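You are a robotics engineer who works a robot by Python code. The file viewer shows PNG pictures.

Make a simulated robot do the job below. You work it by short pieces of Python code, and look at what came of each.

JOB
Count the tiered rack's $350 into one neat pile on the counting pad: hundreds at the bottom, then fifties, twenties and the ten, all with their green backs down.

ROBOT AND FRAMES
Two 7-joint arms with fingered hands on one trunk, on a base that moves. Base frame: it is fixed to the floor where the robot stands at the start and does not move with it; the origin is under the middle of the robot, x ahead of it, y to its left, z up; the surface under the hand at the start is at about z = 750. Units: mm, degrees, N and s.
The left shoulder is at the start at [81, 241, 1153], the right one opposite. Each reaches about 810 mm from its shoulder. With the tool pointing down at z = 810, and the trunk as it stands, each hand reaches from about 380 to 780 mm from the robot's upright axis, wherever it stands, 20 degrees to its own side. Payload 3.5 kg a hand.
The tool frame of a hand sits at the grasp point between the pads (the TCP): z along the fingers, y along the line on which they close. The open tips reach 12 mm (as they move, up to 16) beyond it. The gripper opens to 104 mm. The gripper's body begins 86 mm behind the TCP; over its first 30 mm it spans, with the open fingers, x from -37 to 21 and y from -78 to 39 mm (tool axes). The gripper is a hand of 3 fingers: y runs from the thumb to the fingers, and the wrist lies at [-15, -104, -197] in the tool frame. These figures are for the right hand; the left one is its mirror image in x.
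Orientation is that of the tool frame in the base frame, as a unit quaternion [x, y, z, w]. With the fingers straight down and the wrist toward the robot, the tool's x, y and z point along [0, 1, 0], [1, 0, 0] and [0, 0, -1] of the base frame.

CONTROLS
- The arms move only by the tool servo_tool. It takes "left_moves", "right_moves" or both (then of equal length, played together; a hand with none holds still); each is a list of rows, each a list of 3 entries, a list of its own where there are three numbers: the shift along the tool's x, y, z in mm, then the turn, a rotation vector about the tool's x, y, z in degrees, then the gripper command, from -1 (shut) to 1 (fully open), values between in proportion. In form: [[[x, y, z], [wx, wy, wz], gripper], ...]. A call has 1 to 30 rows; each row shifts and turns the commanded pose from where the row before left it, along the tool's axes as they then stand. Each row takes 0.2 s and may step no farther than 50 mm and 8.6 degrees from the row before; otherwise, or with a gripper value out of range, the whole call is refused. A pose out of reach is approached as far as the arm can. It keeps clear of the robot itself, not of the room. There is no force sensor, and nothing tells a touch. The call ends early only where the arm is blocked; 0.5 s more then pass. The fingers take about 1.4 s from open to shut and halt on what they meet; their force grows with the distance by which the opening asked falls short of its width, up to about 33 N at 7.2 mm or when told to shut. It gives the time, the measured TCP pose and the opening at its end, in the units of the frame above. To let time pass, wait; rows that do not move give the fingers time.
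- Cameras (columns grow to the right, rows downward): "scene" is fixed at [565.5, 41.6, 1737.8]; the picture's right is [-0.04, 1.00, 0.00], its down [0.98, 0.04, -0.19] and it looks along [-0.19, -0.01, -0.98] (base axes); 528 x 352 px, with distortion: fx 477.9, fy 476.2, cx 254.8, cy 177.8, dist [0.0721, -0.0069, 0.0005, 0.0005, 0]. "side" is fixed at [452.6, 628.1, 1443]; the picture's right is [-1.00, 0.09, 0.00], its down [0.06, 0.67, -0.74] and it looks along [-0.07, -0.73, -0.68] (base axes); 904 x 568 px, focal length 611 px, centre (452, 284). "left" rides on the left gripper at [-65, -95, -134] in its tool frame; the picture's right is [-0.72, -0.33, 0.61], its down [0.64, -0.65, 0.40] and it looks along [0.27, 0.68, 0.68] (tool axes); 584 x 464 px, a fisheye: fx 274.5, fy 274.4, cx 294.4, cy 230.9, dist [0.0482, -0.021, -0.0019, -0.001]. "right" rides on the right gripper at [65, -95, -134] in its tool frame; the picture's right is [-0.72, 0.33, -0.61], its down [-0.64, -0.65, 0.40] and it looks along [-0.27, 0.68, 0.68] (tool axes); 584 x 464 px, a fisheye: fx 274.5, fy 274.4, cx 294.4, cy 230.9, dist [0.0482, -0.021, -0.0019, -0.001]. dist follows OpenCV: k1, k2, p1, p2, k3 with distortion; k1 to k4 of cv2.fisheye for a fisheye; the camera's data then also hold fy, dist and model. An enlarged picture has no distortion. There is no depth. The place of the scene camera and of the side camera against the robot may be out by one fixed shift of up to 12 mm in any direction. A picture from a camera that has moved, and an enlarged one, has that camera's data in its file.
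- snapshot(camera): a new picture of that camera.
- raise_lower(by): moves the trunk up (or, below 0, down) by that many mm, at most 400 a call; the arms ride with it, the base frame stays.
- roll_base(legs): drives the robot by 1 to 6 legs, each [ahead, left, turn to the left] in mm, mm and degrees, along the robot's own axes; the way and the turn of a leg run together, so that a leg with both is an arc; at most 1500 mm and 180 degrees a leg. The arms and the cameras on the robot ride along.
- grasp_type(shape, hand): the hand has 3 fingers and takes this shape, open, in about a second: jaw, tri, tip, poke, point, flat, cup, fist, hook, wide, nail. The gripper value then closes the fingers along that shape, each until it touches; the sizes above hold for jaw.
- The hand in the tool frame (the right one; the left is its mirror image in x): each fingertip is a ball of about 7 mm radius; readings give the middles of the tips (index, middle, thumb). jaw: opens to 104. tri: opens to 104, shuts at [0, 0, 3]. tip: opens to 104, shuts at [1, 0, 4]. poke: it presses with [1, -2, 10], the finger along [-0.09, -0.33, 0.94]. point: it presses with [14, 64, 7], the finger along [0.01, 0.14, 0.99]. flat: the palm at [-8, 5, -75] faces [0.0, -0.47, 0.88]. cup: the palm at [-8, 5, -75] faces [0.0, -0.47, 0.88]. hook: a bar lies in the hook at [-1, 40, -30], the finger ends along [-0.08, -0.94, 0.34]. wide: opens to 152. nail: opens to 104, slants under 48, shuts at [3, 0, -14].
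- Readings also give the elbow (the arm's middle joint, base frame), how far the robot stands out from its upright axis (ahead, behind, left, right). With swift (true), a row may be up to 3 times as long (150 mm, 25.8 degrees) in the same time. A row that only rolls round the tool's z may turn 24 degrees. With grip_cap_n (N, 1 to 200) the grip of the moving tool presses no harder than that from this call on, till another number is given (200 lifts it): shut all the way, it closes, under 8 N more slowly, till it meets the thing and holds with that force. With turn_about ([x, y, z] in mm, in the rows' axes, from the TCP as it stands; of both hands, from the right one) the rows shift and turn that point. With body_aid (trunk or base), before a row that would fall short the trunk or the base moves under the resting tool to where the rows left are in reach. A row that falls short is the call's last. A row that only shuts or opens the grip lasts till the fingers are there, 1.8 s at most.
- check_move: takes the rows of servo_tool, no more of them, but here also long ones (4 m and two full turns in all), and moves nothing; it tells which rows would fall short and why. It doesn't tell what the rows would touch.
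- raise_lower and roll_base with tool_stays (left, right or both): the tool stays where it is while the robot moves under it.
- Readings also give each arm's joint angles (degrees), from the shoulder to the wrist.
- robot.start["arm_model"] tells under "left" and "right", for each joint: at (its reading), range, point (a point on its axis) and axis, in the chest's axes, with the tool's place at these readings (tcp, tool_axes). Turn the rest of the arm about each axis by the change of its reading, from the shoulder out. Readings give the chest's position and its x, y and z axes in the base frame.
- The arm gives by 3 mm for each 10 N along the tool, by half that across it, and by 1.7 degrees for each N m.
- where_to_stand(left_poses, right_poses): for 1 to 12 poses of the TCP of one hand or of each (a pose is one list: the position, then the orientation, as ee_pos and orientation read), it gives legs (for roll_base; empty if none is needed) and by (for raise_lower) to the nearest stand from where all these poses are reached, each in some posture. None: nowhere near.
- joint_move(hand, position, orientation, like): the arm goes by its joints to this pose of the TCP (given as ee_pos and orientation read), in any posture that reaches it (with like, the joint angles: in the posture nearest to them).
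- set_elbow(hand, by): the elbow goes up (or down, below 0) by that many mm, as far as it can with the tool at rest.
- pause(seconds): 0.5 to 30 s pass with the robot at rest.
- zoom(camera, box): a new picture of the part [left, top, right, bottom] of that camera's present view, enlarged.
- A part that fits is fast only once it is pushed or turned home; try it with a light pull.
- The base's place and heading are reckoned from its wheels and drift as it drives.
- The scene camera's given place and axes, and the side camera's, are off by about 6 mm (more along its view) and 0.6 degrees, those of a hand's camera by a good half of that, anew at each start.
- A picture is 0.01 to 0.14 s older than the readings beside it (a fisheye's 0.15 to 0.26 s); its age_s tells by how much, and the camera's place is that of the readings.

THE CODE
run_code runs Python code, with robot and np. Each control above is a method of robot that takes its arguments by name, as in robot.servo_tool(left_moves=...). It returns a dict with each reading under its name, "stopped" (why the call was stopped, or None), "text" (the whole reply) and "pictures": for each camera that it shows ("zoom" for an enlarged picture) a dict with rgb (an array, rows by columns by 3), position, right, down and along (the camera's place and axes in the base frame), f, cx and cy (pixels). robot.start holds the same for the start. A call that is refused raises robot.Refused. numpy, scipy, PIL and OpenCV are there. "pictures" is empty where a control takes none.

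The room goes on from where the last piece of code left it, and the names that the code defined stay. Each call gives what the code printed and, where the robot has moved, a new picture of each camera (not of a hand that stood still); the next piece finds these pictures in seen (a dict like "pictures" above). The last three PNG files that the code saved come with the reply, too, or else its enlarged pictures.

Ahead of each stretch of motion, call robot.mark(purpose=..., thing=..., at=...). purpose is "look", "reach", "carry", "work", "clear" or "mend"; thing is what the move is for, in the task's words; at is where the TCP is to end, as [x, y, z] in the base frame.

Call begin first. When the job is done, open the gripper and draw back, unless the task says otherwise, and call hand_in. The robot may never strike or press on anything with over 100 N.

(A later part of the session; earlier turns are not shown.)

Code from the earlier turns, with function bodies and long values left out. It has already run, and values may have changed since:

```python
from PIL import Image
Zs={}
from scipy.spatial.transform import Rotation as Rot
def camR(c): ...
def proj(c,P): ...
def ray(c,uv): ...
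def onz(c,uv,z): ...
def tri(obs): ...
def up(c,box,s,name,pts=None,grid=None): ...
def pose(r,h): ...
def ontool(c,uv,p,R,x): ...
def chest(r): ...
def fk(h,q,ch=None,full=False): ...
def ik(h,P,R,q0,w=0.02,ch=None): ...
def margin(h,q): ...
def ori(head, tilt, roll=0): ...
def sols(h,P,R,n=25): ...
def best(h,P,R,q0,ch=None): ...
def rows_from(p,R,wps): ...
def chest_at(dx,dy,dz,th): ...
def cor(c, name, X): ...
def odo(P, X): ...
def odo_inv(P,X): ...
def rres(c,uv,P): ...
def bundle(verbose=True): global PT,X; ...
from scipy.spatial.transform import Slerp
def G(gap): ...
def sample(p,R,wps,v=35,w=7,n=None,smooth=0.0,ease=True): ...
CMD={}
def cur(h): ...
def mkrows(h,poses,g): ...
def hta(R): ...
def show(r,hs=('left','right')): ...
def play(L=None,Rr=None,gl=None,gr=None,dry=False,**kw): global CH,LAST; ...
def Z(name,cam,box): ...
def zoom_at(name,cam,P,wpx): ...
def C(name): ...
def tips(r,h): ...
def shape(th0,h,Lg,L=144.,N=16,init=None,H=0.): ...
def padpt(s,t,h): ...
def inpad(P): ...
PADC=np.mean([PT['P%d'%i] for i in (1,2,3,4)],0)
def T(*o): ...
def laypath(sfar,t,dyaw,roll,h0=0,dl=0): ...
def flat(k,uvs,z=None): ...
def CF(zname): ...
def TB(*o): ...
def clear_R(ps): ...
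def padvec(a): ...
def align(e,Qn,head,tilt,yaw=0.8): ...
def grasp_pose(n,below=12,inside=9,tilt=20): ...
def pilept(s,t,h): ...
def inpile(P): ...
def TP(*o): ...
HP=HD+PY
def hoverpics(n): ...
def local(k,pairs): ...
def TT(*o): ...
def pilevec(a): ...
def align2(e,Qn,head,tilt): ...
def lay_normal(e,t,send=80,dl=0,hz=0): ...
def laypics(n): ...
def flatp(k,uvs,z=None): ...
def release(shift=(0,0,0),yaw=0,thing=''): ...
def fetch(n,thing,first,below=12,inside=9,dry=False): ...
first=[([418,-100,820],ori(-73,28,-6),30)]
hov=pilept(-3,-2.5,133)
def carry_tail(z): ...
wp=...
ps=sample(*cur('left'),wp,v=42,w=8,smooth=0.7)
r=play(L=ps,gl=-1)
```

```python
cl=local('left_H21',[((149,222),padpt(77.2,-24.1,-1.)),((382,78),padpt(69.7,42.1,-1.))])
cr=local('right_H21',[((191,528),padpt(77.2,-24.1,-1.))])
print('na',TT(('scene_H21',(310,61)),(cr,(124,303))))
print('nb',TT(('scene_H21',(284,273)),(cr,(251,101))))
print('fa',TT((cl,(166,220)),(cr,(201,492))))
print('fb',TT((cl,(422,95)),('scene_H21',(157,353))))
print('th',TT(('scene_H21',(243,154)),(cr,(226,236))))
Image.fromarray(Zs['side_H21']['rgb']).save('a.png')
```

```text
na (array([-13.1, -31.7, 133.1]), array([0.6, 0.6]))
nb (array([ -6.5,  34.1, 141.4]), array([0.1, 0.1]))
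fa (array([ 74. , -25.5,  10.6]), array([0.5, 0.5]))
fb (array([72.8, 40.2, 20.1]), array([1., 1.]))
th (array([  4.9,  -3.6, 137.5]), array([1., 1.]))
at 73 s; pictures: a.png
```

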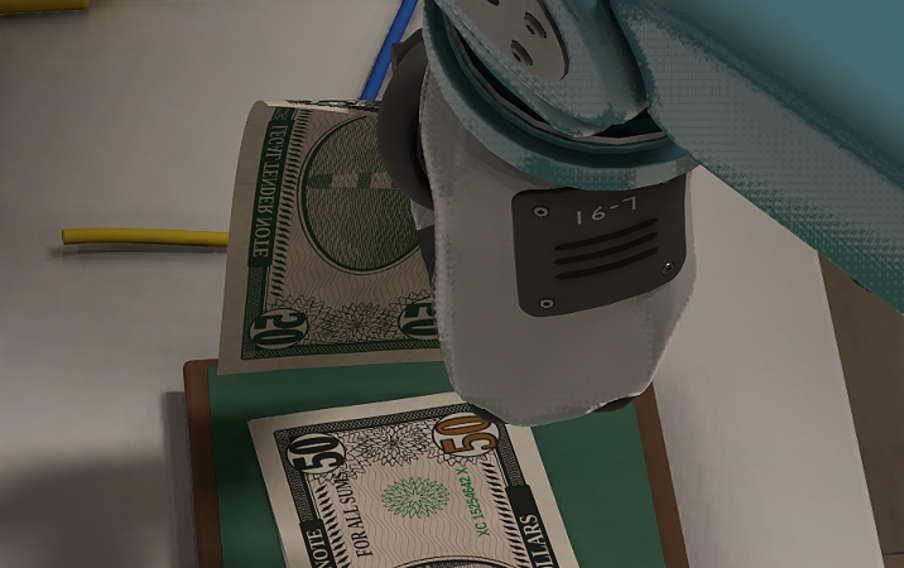

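```python
print('fb',TT((cl,(422,95)),('side_H21',(217,375))))
ps=lay_normal([0.085,1,0.128],-2.5,send=80); print(len(ps),hta(ps[0][1]),hta(ps[1][1]),hta(ps[-1][1]),[inpile(a)[2].round() for a,b in ps])
r=play(L=ps,gl=-1); S22=r
laypics('22'); print([inpile(t) for t in tips(r,'left')])
```

```text
fb (array([72.5, 41.3, 20.4]), array([0., 0.]))
off [  0.2  -5.7 -17. ]
13 [-78.9  15.1 -10.1] [-77.3  15.4 -14.1] [-76.1  30.5 -13.8] [np.float64(130.0), np.float64(125.0), np.float64(117.0), np.float64(109.0), np.float64(103.0), np.float64(94.0), np.float64(84.0), np.float64(74.0), np.float64(62.0), np.float64(49.0), np.float64(37.0), np.float64(26.0), np.float64(21.0)]
t 76.0 stopped None
left [ 428.8 -168.   786.5] [-76.1  30.4 -13.9] gap 0.1 [[-1.1, 3.8, 4.0], [8.5, -1.7, -59.1], [0.3, -7.9, 3.7]] [ 75.  16. -83.  69. -93.  64. -20.] cmd [ 429.6 -166.8  787.4]
[array([-59.8,  -3.5,  15.1]), array([-109.1,  -17.2,   53.6]), array([-54.3,  -1.4,  25.4])]
at 76 s; pictures: scene, left, side, 147_zoom.png, 148_zoom.png, 149_zoom.png
```

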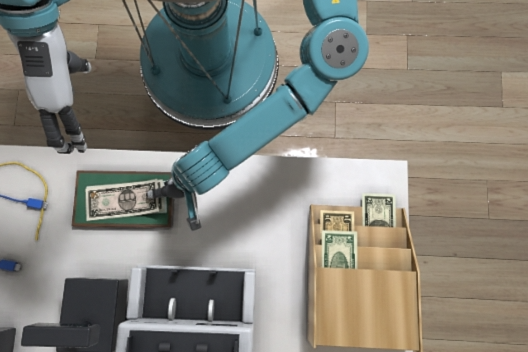

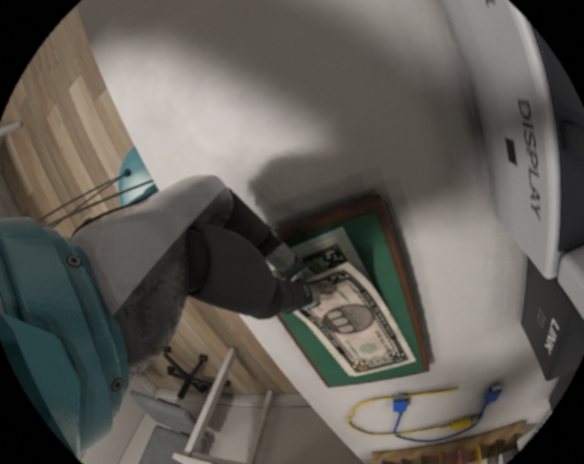

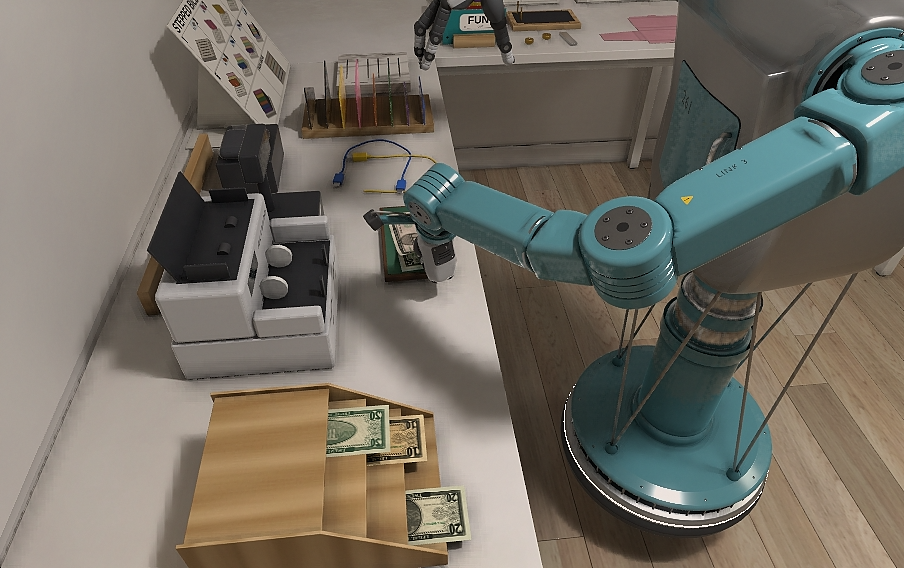

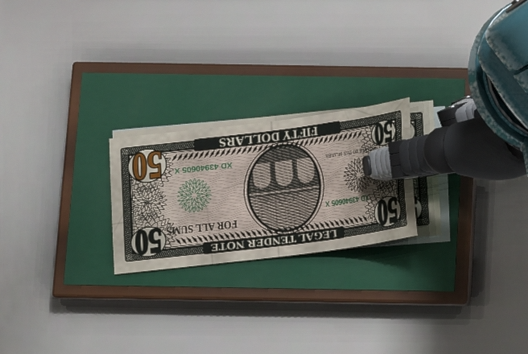

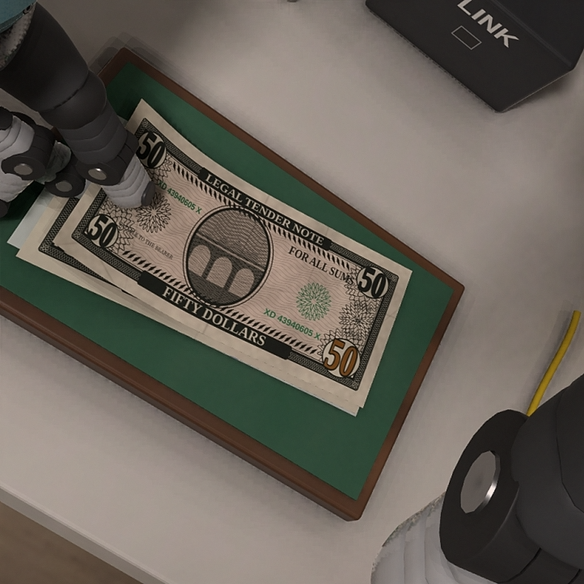

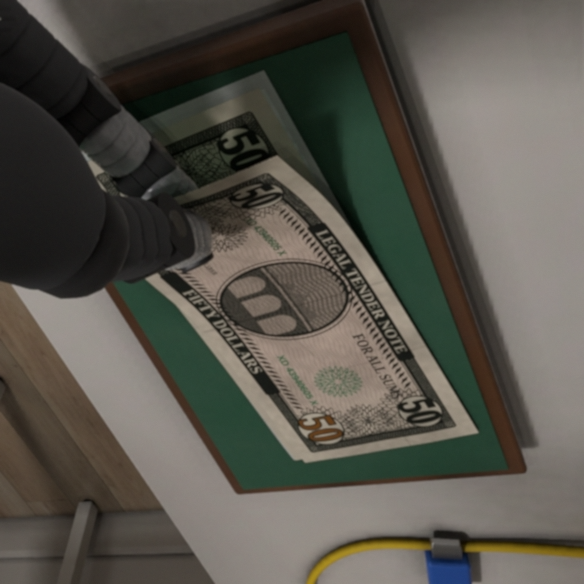

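```python
print('far',flatp('scene_Y22',[(109,138),(114,274)]))
print('near',TT(('scene_Y22',(409,97)),('right_Y22',(54,242))),TT(('scene_Y22',(417,237)),('right_Y22',(141,98))))
def release2(shift=(0,0,0),yaw=0,oshift=(0,1.5,0),thing=''):
    P,Qq=cur('left'); pin=P+Qq.apply([0,0,4]); Qq=Rot.from_euler('z',yaw,degrees=True)*Qq
    P=pin+pilevec(shift)-Qq.apply([0,0,4]); P2=P+pilevec(oshift)
    pre=[(P,Qq)]*2 if (np.any(shift) or yaw) else []
    ps=pre+[(P2,Qq)]*3+[(P2+pilevec([-5,0,0]),Qq),(P2+pilevec([-14,0,0]),Qq),(P2+pilevec([-26,0,1]),Qq)]
    robot.mark(purpose='clear',thing=thing,at=ps[-1][0].tolist())
    return play(L=ps,gl=[-1]*len(pre)+[G(8)]*6)
r=release2((-1,-1,0.8),-1.3,thing='second fifty on the pile'); S23=r
laypics('23'); print([inpile(t) for t in tips(r,'left')])
```

```text
far [array([ 81.8, -29.2]), array([80.5, 37.3])]
near (array([-69.3, -31.9,  25.5]), array([0.3, 0.3])) (array([-70.4,  34.8,  24.7]), array([0.2, 0.2]))
t 78.0 stopped None
left [ 425.6 -140.3  788.5] [-77.3  30.4 -13.8] gap 10.0 [[-1.3, 11.4, 4.8], [9.0, -4.0, -47.2], [0.0, -11.5, 2.4]] [ 75.  21. -82.  72. -92.  65. -22.] cmd [ 426.7 -139.9  789.2]
[array([-90.6,  -5. ,  10.3]), array([-125.9,  -14.7,   51.7]), array([-81.7,   0. ,  31. ])]
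at 78 s; pictures: scene, left, side, 152_zoom.png, 153_zoom.png, 154_zoom.png
```

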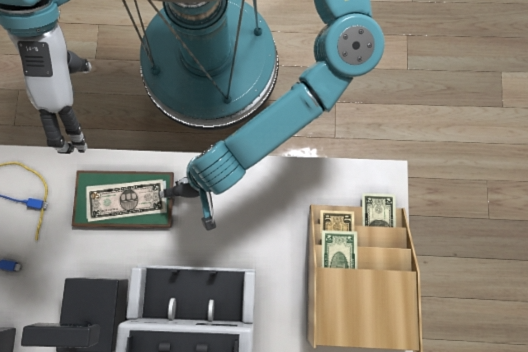

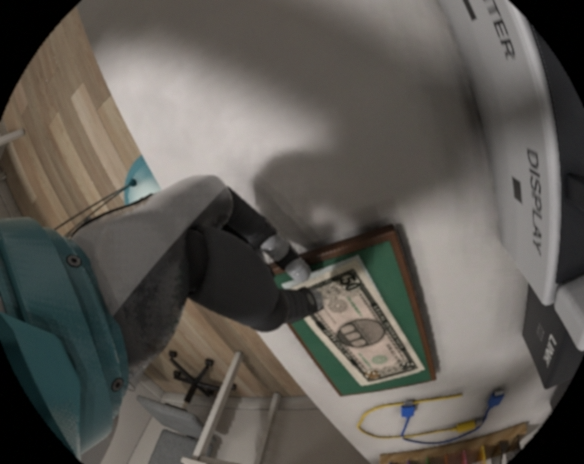

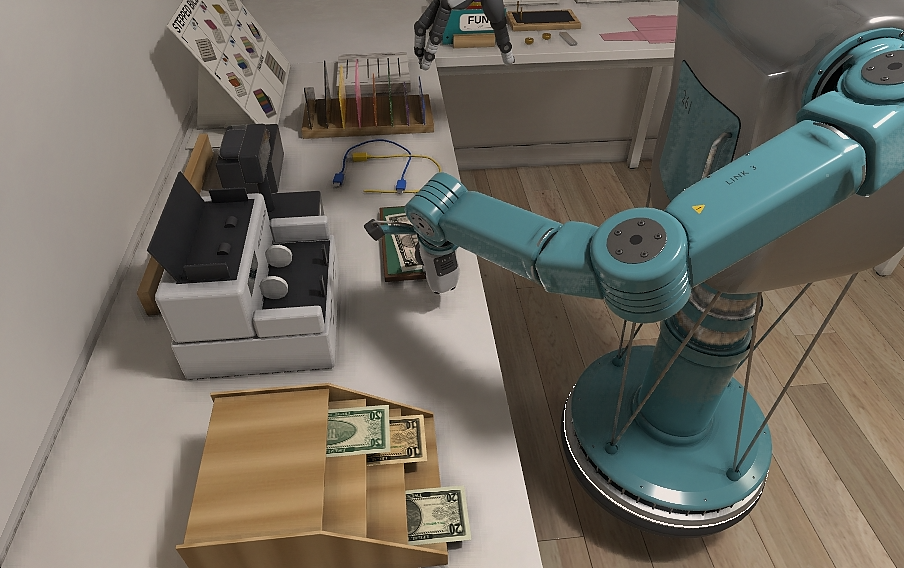

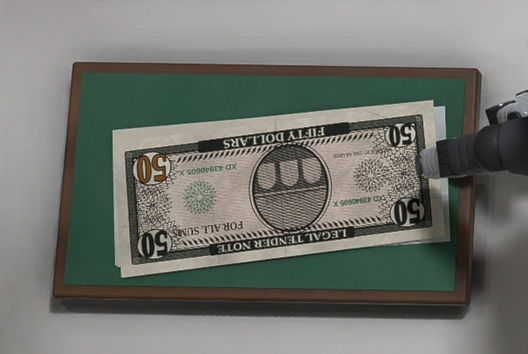

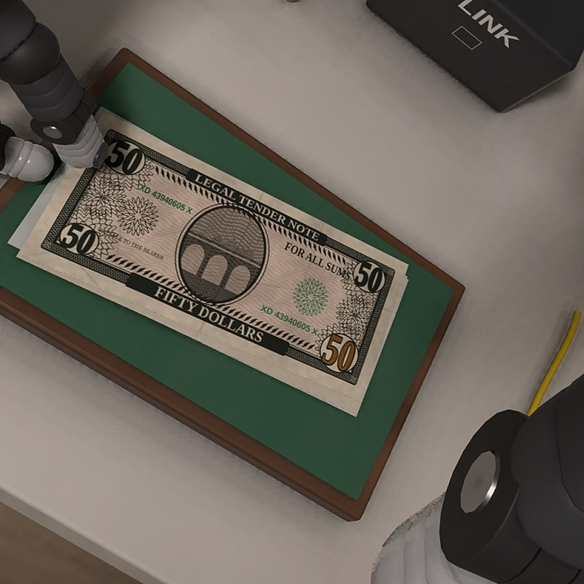

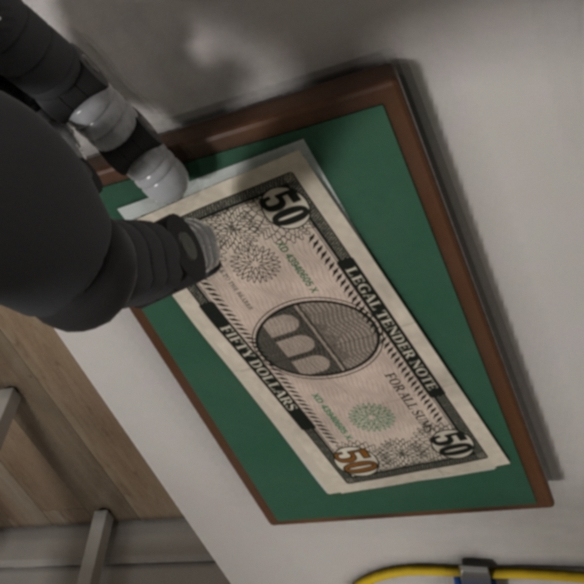

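```python
Pg,Qg=grasp_pose('L1',9.7,9.3); print(Pg)
w=[([420,-100,820],ori(-72,28,-11),30),([380,90,835],ori(-32,22,-4)),([370,255,803],ori(-4,20),32),(Pg+[-26,0,0],Qg,16)]
ps=sample(*cur('left'),w,v=42,w=8,smooth=0.7)
robot.mark(purpose='reach',thing='face-up twenty on the lowest tier',at=Pg.tolist())
r=play(L=ps,gl=[G(8),G(20)]+[G(40)]*(len(ps)-2)); S24=r
print(tips(r,'left'))
zoom_at('scene_P4','scene',PADC,124); zoom_at('side_L24','side',[395,288,780],150); zoom_at('scene_L24','scene',[395,288,780],90)
for k in ['side_L24','scene_L24']: print(k,proj(C(k),tips(r,'left')).round(0).tolist(),proj(C(k),[PT['L1a'],PT['L1b']]).round(0).tolist())
```

```text
[421.3 285.5 785.6]
t 81.5 stopped None
left [395.2 286.2 787. ] [ 0.2 19.9 -0. ] gap 39.2 [[0.1, 26.9, 3.7], [8.2, -2.2, -47.0], [0.1, -27.3, 2.4]] [  58.   77.  -81.  106. -138.   37.   52.] cmd [395.3 285.5 785.6]
[[389.5 286.1 760.4]
 [351.8 277.9 805. ]
 [406.7 286.1 811.9]]
side_L24 [[478.0, 322.0], [679.0, 149.0], [396.0, 198.0]] [[375.0, 155.0], [419.0, 482.0]]
scene_L24 [[247.0, 173.0], [255.0, 40.0], [285.0, 198.0]] [[163.0, 211.0], [354.0, 219.0]]
at 81 s; pictures: scene, left, side, 157_zoom.png, 158_zoom.png, 159_zoom.png
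```

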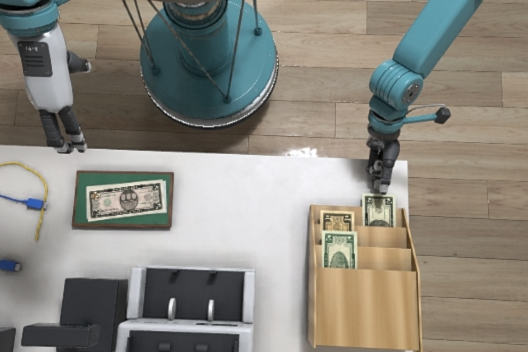

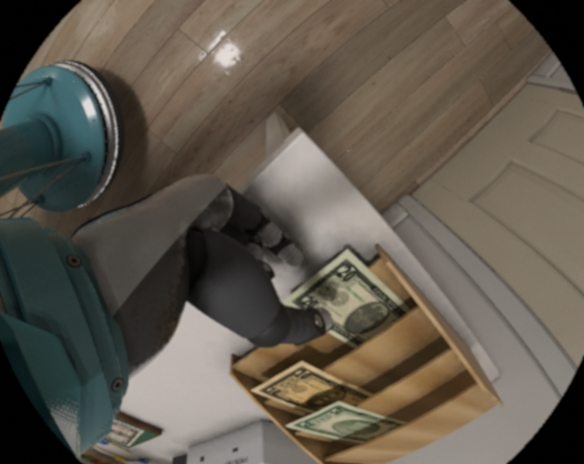

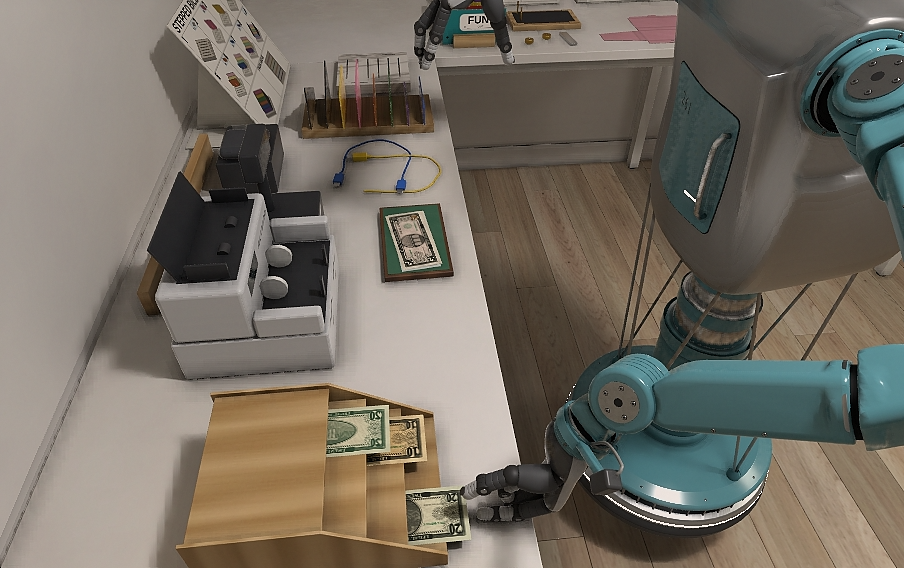

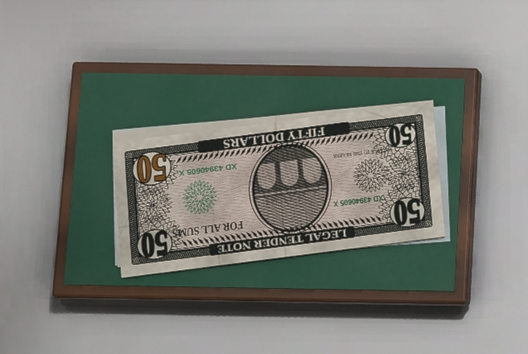

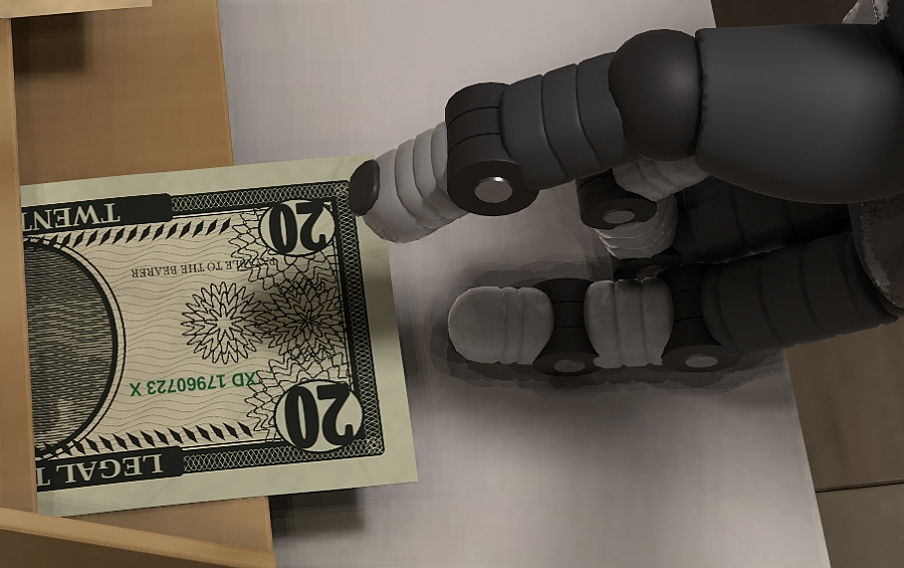

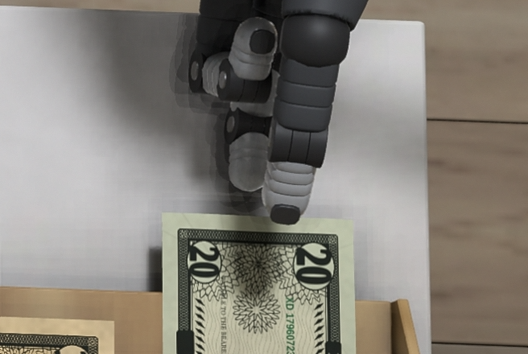

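```python
print(TB(('side_L24',(486,325)),('scene_L24',(249,171))))
Pg=Pg+[1,0.3,0]
ps=[(Pg+[-19,0,0],Qg),(Pg+[-7.5,0,0],Qg),(Pg,Qg)]; ps+=[ps[-1]]*2
r=play(L=ps,gl=[G(40)]*4+[-1],grip_cap_n=8); S25=r
print(tips(r,'left'))
zoom_at('side_L25','side',[425,288,780],150); zoom_at('scene_L25','scene',[425,288,780],90)
print('f2',flatp('scene_P4',[(113,142),(121,278),(440,236)]))
```

```text
(array([388.4, 286.9, 760.5]), array([0.3, 0.3]))
t 84.5 stopped None
left [420.6 285.1 787.2] [ 0.2 19.8 -0.1] gap 0.0 [[-1.6, 4.1, 4.5], [8.2, -2.2, -47.0], [0.3, -10.1, 4.6]] [  60.   73.  -80.  100. -134.   38.   48.] cmd [422.3 285.8 785.6]
[[423.4 286.7 781.8]
 [377.2 276.7 805.2]
 [428.4 284.8 795.1]]
f2 [array([ 79.9, -27.1]), array([77.2, 39.5]), array([-76.3,  31.8])]
at 86 s; pictures: scene, left, side, 162_zoom.png, 163_zoom.png
```

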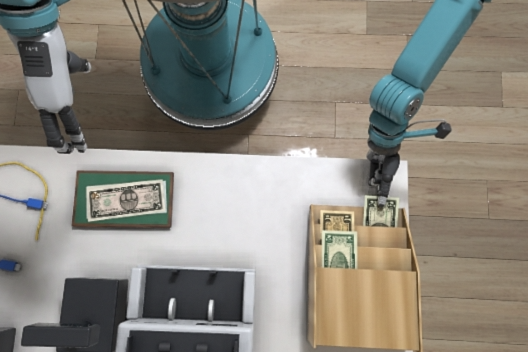

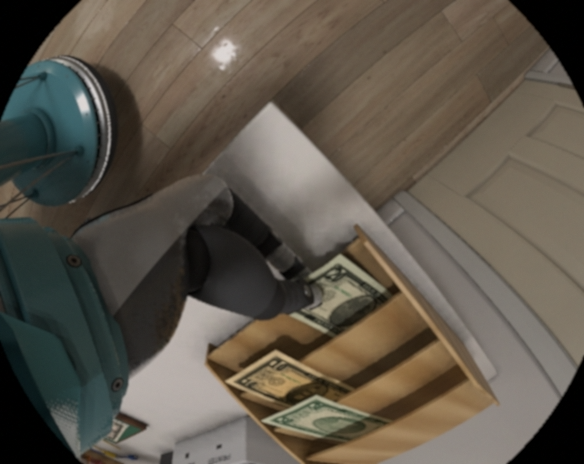

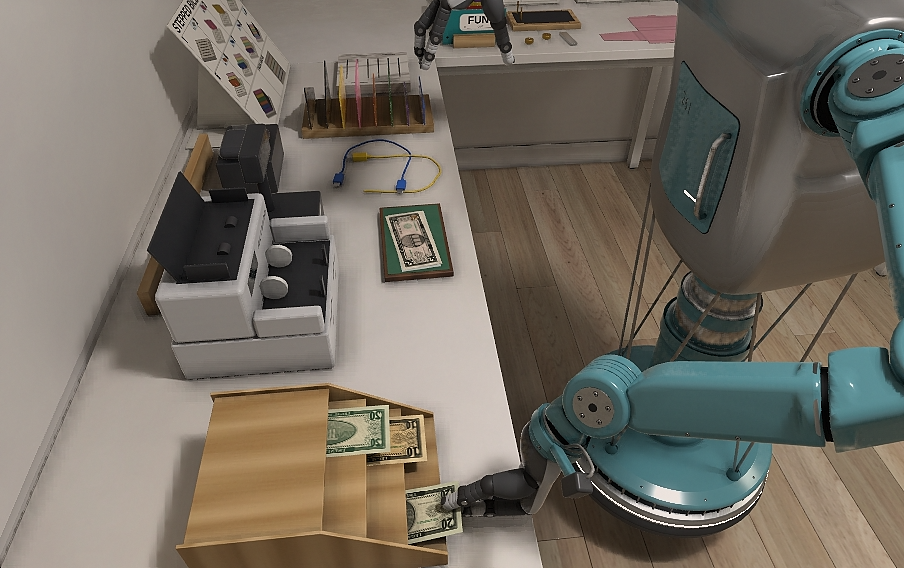

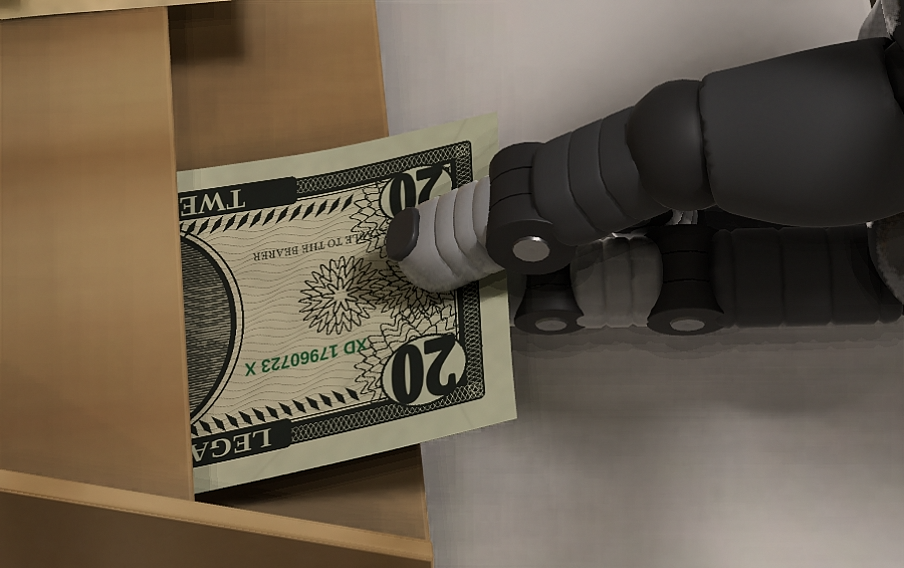

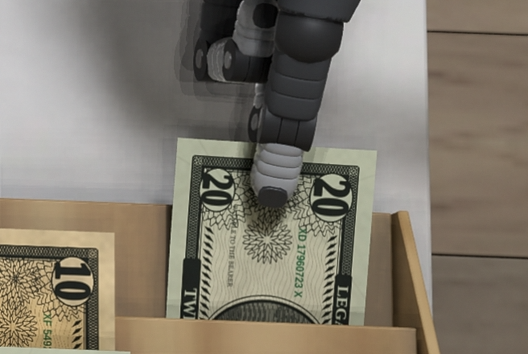

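```python
hov=pilept(-3,-2.5,135)
def carry_tail(z): return [([400,0,z-8],ori(-60,15,-9)),(pilept(-40,-2.5,150),ori(HP+2,15,-10),30),(hov,ori(HP+3,15,-10),18)]
wp=[([391,286,801],ori(0.5,19,-2),20),([363,285,829],ori(0.5,17,-5),24),([350,280,880],ori(-1,15,-8),30),([352,248,925],ori(-9,15,-9),36),([368,160,935],ori(-28,15,-9))]+carry_tail(940)
ps=sample(*cur('left'),wp,v=42,w=8,smooth=0.7); print(len(ps),clear_R(ps).min())
rc=robot.check_move(left_moves=mkrows('left',ps,-1)); print(rc['text'])
assert 'every row' in rc['text']
robot.mark(purpose='carry',thing='first twenty to the pile',at=pilept(-62,-2,21).tolist())
r=play(L=ps,gl=-1); S26=r
hoverpics('26')
print([inpile(t) for t in tips(r,'left')])
```

```text
23 78.0
every row is in reach
left fingertips at the last pose, as now bent (base frame): [[437.0, -229.0, 896.0], [419.0, -173.0, 919.0], [438.0, -232.0, 909.0]]
t 93.9 stopped None
left [ 436.7 -225.5  901.4] [-79.8  15.2 -10.2] gap 0.0 [[-4.1, 4.7, 5.0], [7.3, -1.9, -58.4], [0.0, -8.8, 3.9]] [ 77.  16. -73.  75. -90.  63. -24.] cmd [ 437.5 -225.6  900.9]
[array([  0.1,   0.1, 129. ]), array([-58.3, -12.9, 153.9]), array([  2.8,  -1.5, 142.8])]
at 96 s; pictures: scene, left, side, 168_zoom.png, 169_zoom.png, 170_zoom.png
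```

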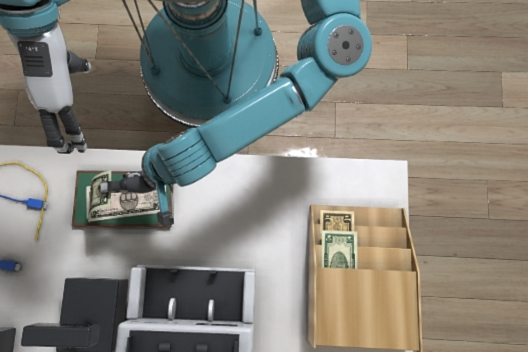

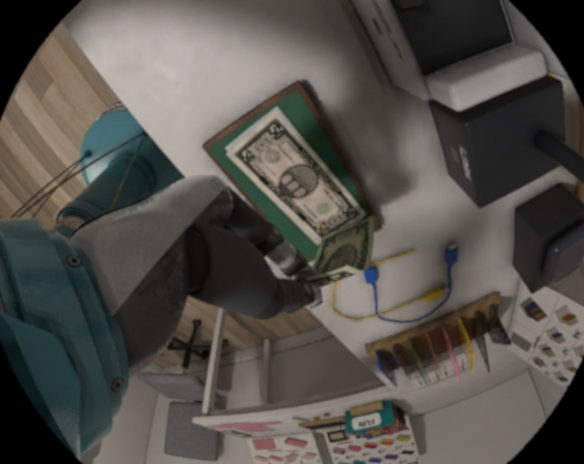

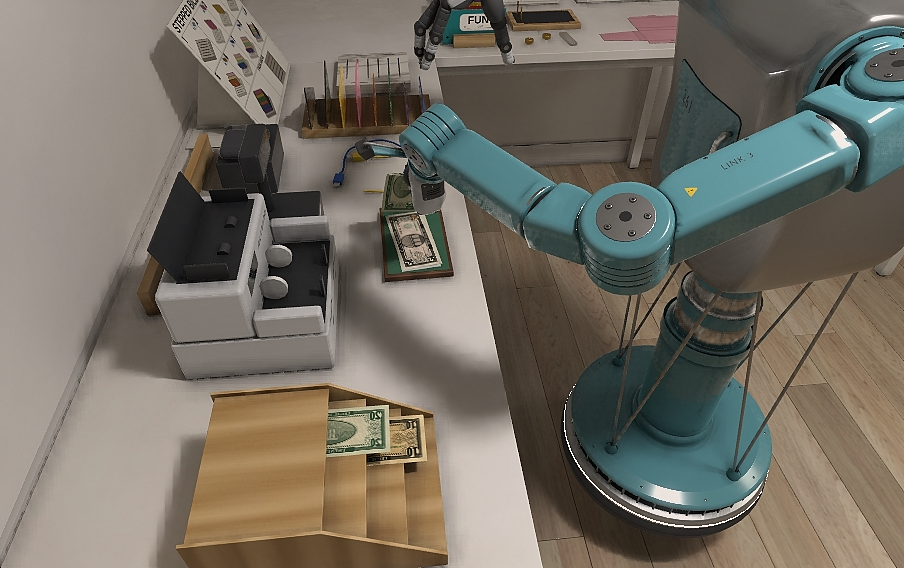

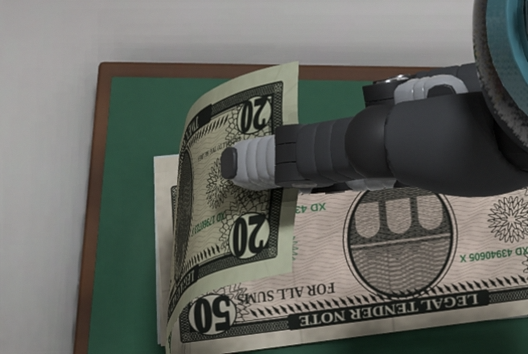

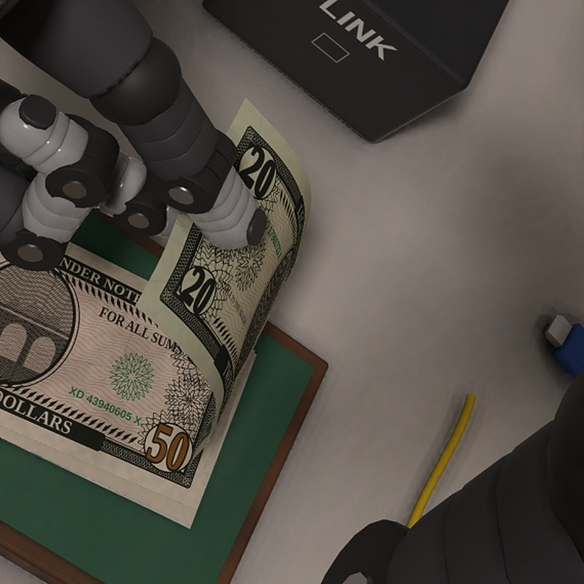

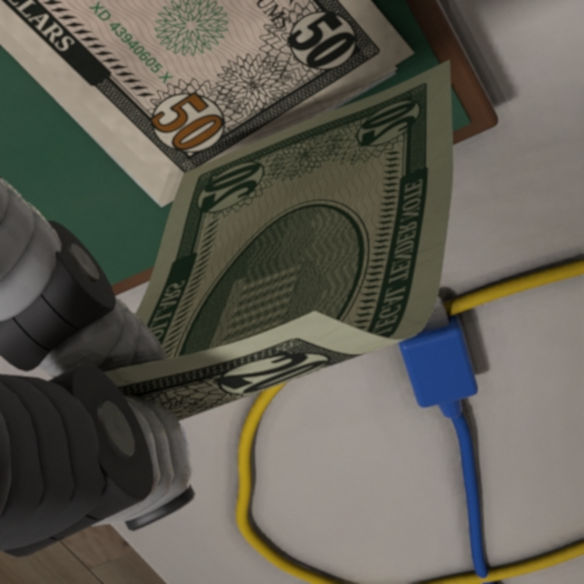

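```python
cl=local('left_H26',[((163,207),padpt(77.2,-24.1,-1.)),((414,52),pilept(77.2,39.5,-0.5))]); print(cl['position']-C('left_H26')['position'])
cr=local('right_H26',[((191,528),padpt(77.2,-24.1,-1.))])
print('na',TT(('scene_H26',(299,61)),(cr,(137,301))))
print('nb',TT(('scene_H26',(291,273)),(cr,(246,97))))
print('fa',TT((cl,(186,173)),(cr,(193,462))))
c=Zs['side_H26']; print('fb?',proj(C('side_H26'),[pilept(66,48,18)]))
print('th',TT(('scene_H26',(243,163)),(cr,(233,222))))
Image.fromarray(Zs['side_H26']['rgb']).save('a.png')
```

```text
[ 0.3  0.4 -0.4]
na (array([-11.1, -31.1, 136.7]), array([0.3, 0.3]))
nb (array([ -8.5,  34.2, 141.5]), array([0.2, 0.2]))
fa (array([ 67.2, -17.8,  10.3]), array([0.8, 0.8]))
fb? [[194.1 402.3]]
th (array([  4.3,  -0.3, 140. ]), array([0.9, 0.9]))
at 96 s; pictures: a.png
```

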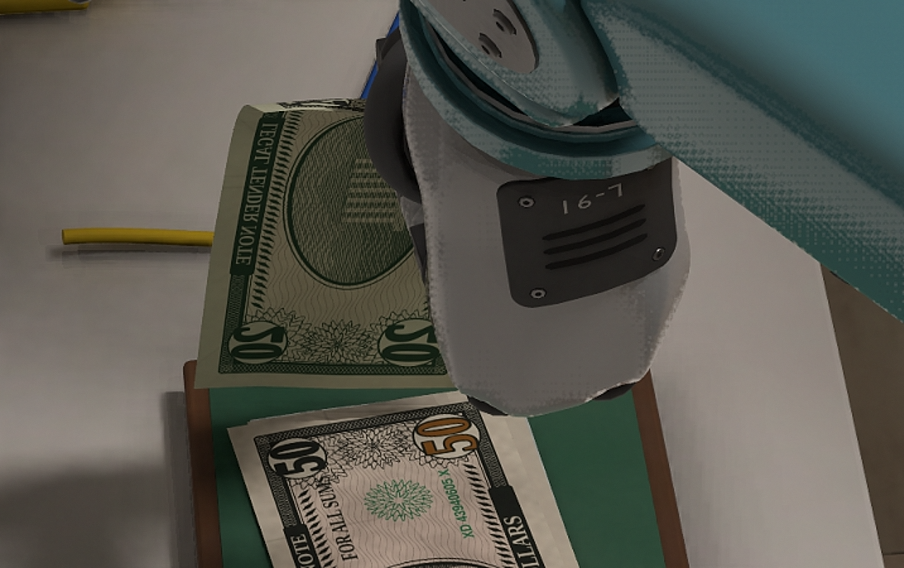

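```python
fb=TT((cl,(450,62)),('side_H26',(195,388))); print(fb)
fm=(fb[0]+np.array([67.2,-17.8,10.3]))/2; nm=np.array([-9.8,1.55,139.1]); axv=fm-nm; print(axv)
ez=0.15; es=-(axv[1]+ez*axv[2])/axv[0]; print(es)
Qoff=align2([0.04,1,ez],cur('left')[1],HP,15)
ps=lay_normal([0.04,1,ez],-2.0,send=79.5)
Qq=ori(HP,15)*Qoff
ps=[(pilept(-2,-2.0,132)-Qq.apply([0,0,3.9]),Slerp([0,1],Rot.concatenate([cur('left')[1],Qq]))(0.5)),(pilept(-1.5,-2.0,128)-Qq.apply([0,0,3.9]),Qq)]
keep=CMD['left']; CMD['left']=ps[-1]
ps+=lay_normal([0,1,0],-2.0,send=79.5); CMD['left']=keep
r=play(L=ps,gl=-1); S27=r
laypics('27'); print([inpile(t) for t in tips(r,'left')])
```

```text
(array([67.3, 47.4, 21.2]), array([0., 0.]))
[  77.    13.2 -123.3]
0.06848890610428672
off [  0.   -2.9 -19.6]
off [  0.   -2.9 -19.6]
t 102.6 stopped None
left [ 428.1 -165.8  788. ] [-79.1  30.4 -17.6] gap 0.0 [[-4.1, 4.7, 5.0], [7.3, -1.9, -58.4], [0.0, -8.8, 3.9]] [ 74.  15. -79.  64. -91.  68. -24.] cmd [ 430.2 -166.2  787.4]
[array([-62.2,  -1.6,  14.6]), array([-111.3,  -13.6,   55.1]), array([-56.1,  -1.1,  27.3])]
at 103 s; pictures: scene, left, side, 173_zoom.png, 174_zoom.png, 175_zoom.png
```

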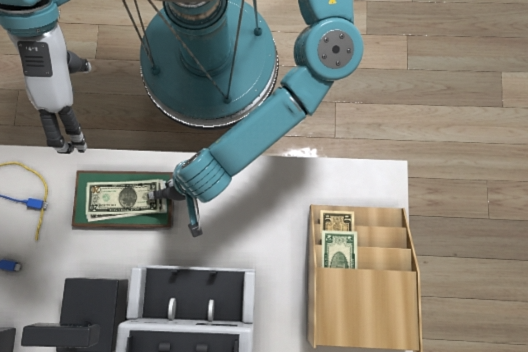

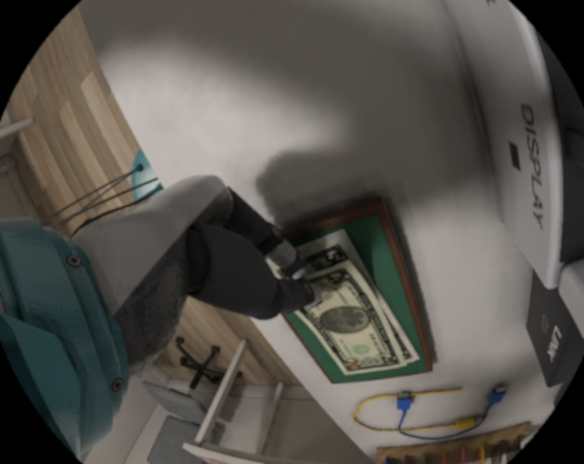

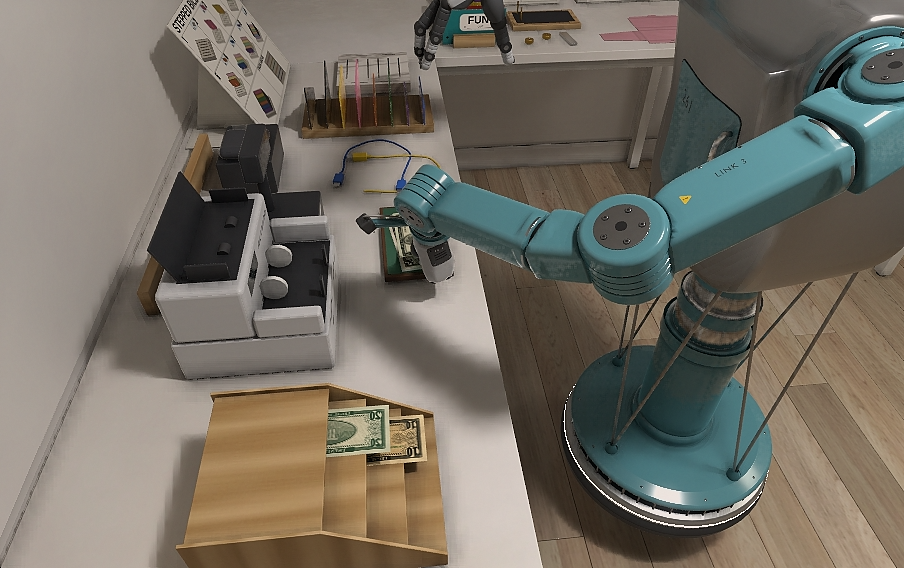

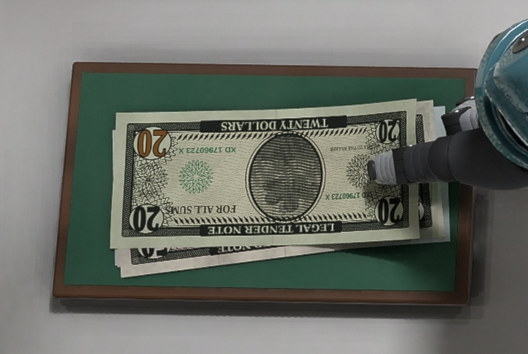

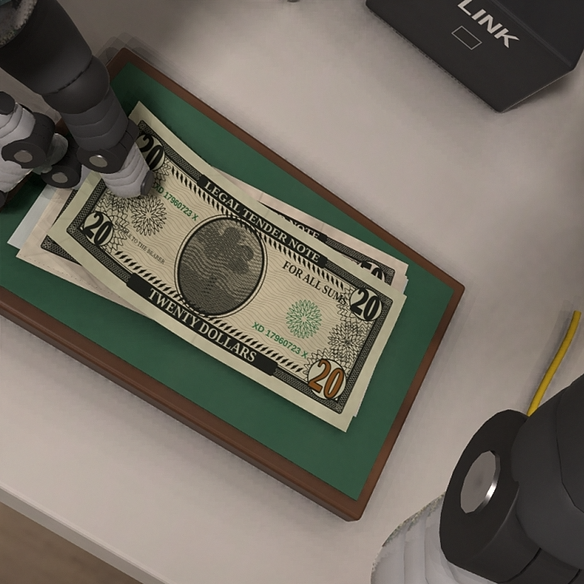

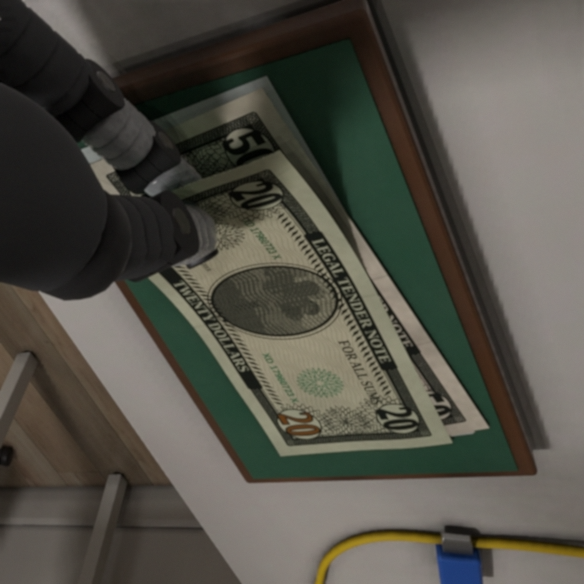

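```python
print('far',flatp('scene_Y27',[(116,112),(110,248)]))
print('near',TT(('scene_Y27',(415,99)),('right_Y27',(47,235))),TT(('scene_Y27',(420,239)),('right_Y27',(138,99))))
def nudge(shift,yaw,n=3):
    P,Qq=cur('left'); pin=P+Qq.apply([0,0,4]); Q2=Rot.from_euler('z',yaw,degrees=True)*Qq
    return play(L=sample(P,Qq,[(pin+pilevec(shift)-Q2.apply([0,0,4]),Q2)],n=n),gl=-1)
r=nudge((1,-1.8,0.5),5.2,4); S28=r
laypics('28'); print([inpile(t) for t in tips(r,'left')])
```

```text
far [array([ 78.2, -41.8]), array([82.2, 24.6])]
near (array([-72.3, -30.8,  25.3]), array([0., 0.])) (array([-71. ,  35.4,  20.8]), array([0.1, 0.1]))
t 103.7 stopped None
left [ 426.2 -167.2  786.1] [-74.4  30.4 -17.7] gap 0.0 [[-4.1, 4.7, 5.0], [7.3, -1.9, -58.4], [0.0, -8.8, 3.9]] [ 73.  16. -80.  68. -94.  66. -17.] cmd [ 428.2 -167.5  787.9]
[array([-61.3,  -3.6,  12.7]), array([-109.3,  -19.6,   53.2]), array([-55.2,  -2.5,  25.4])]
at 104 s; pictures: scene, left, side, 178_zoom.png, 179_zoom.png, 180_zoom.png
```

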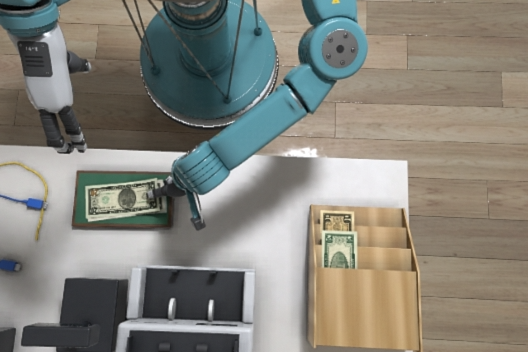

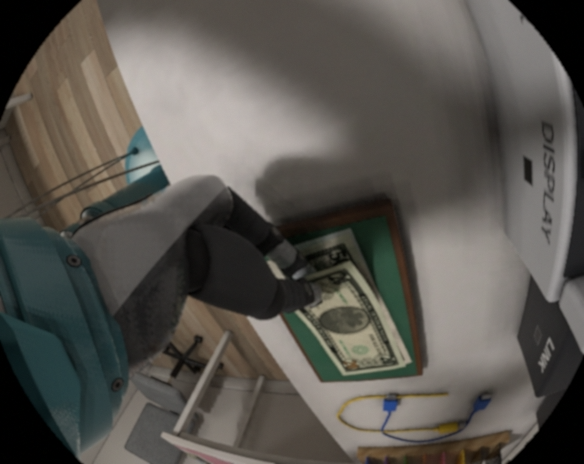

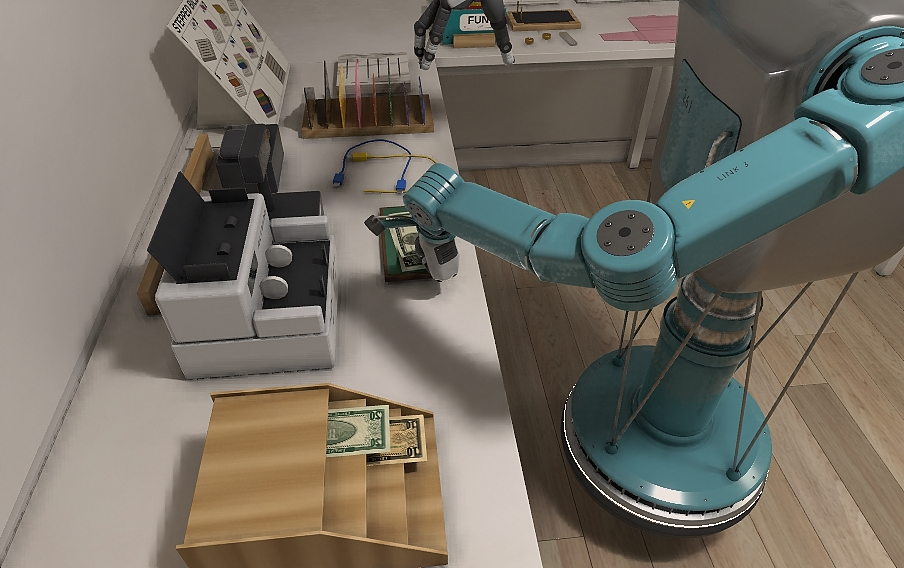

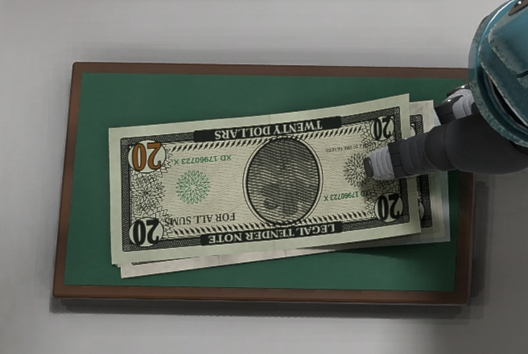

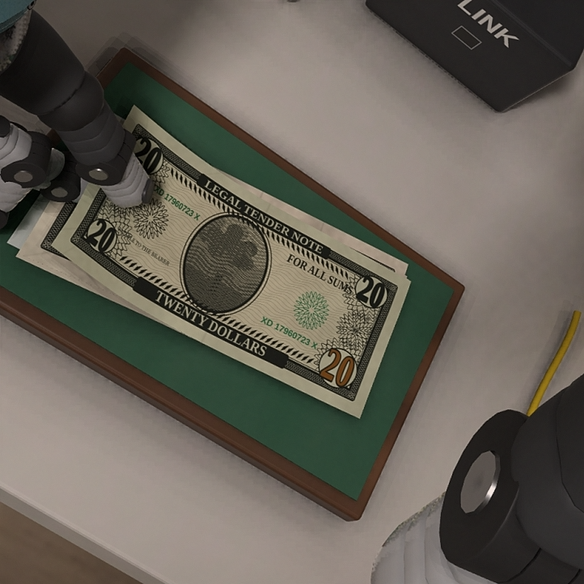

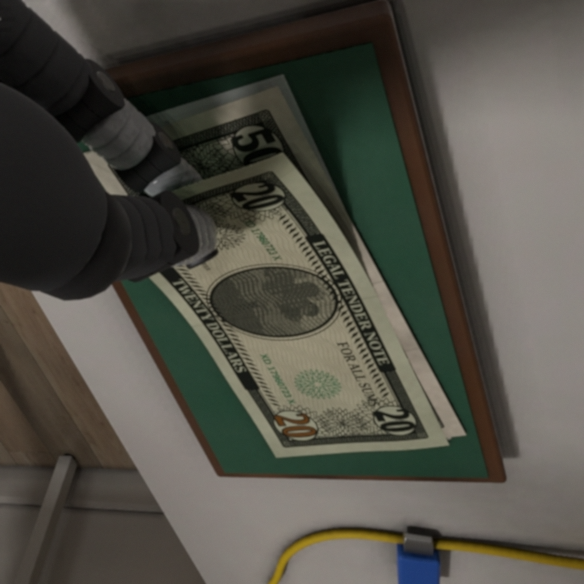

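```python
r=release2(oshift=(-0.5,3.5,2.2),thing='first twenty on the pile'); S29=r
laypics('29'); print([inpile(t) for t in tips(r,'left')])
```

```text
t 105.7 stopped None
left [ 426.6 -141.3  790.7] [-74.2  30.4 -17.6] gap 10.0 [[-1.4, 11.0, 3.4], [8.1, -4.0, -48.1], [-0.8, -12.3, 3.1]] [ 73.  20. -79.  71. -93.  67. -18.] cmd [ 428.3 -140.7  791.1]
[array([-90.2,  -4.9,  13.6]), array([-124.9,  -14.6,   54.5]), array([-80.2,   3.1,  33.1])]
at 106 s; pictures: scene, left, side, 183_zoom.png, 184_zoom.png, 185_zoom.png
```

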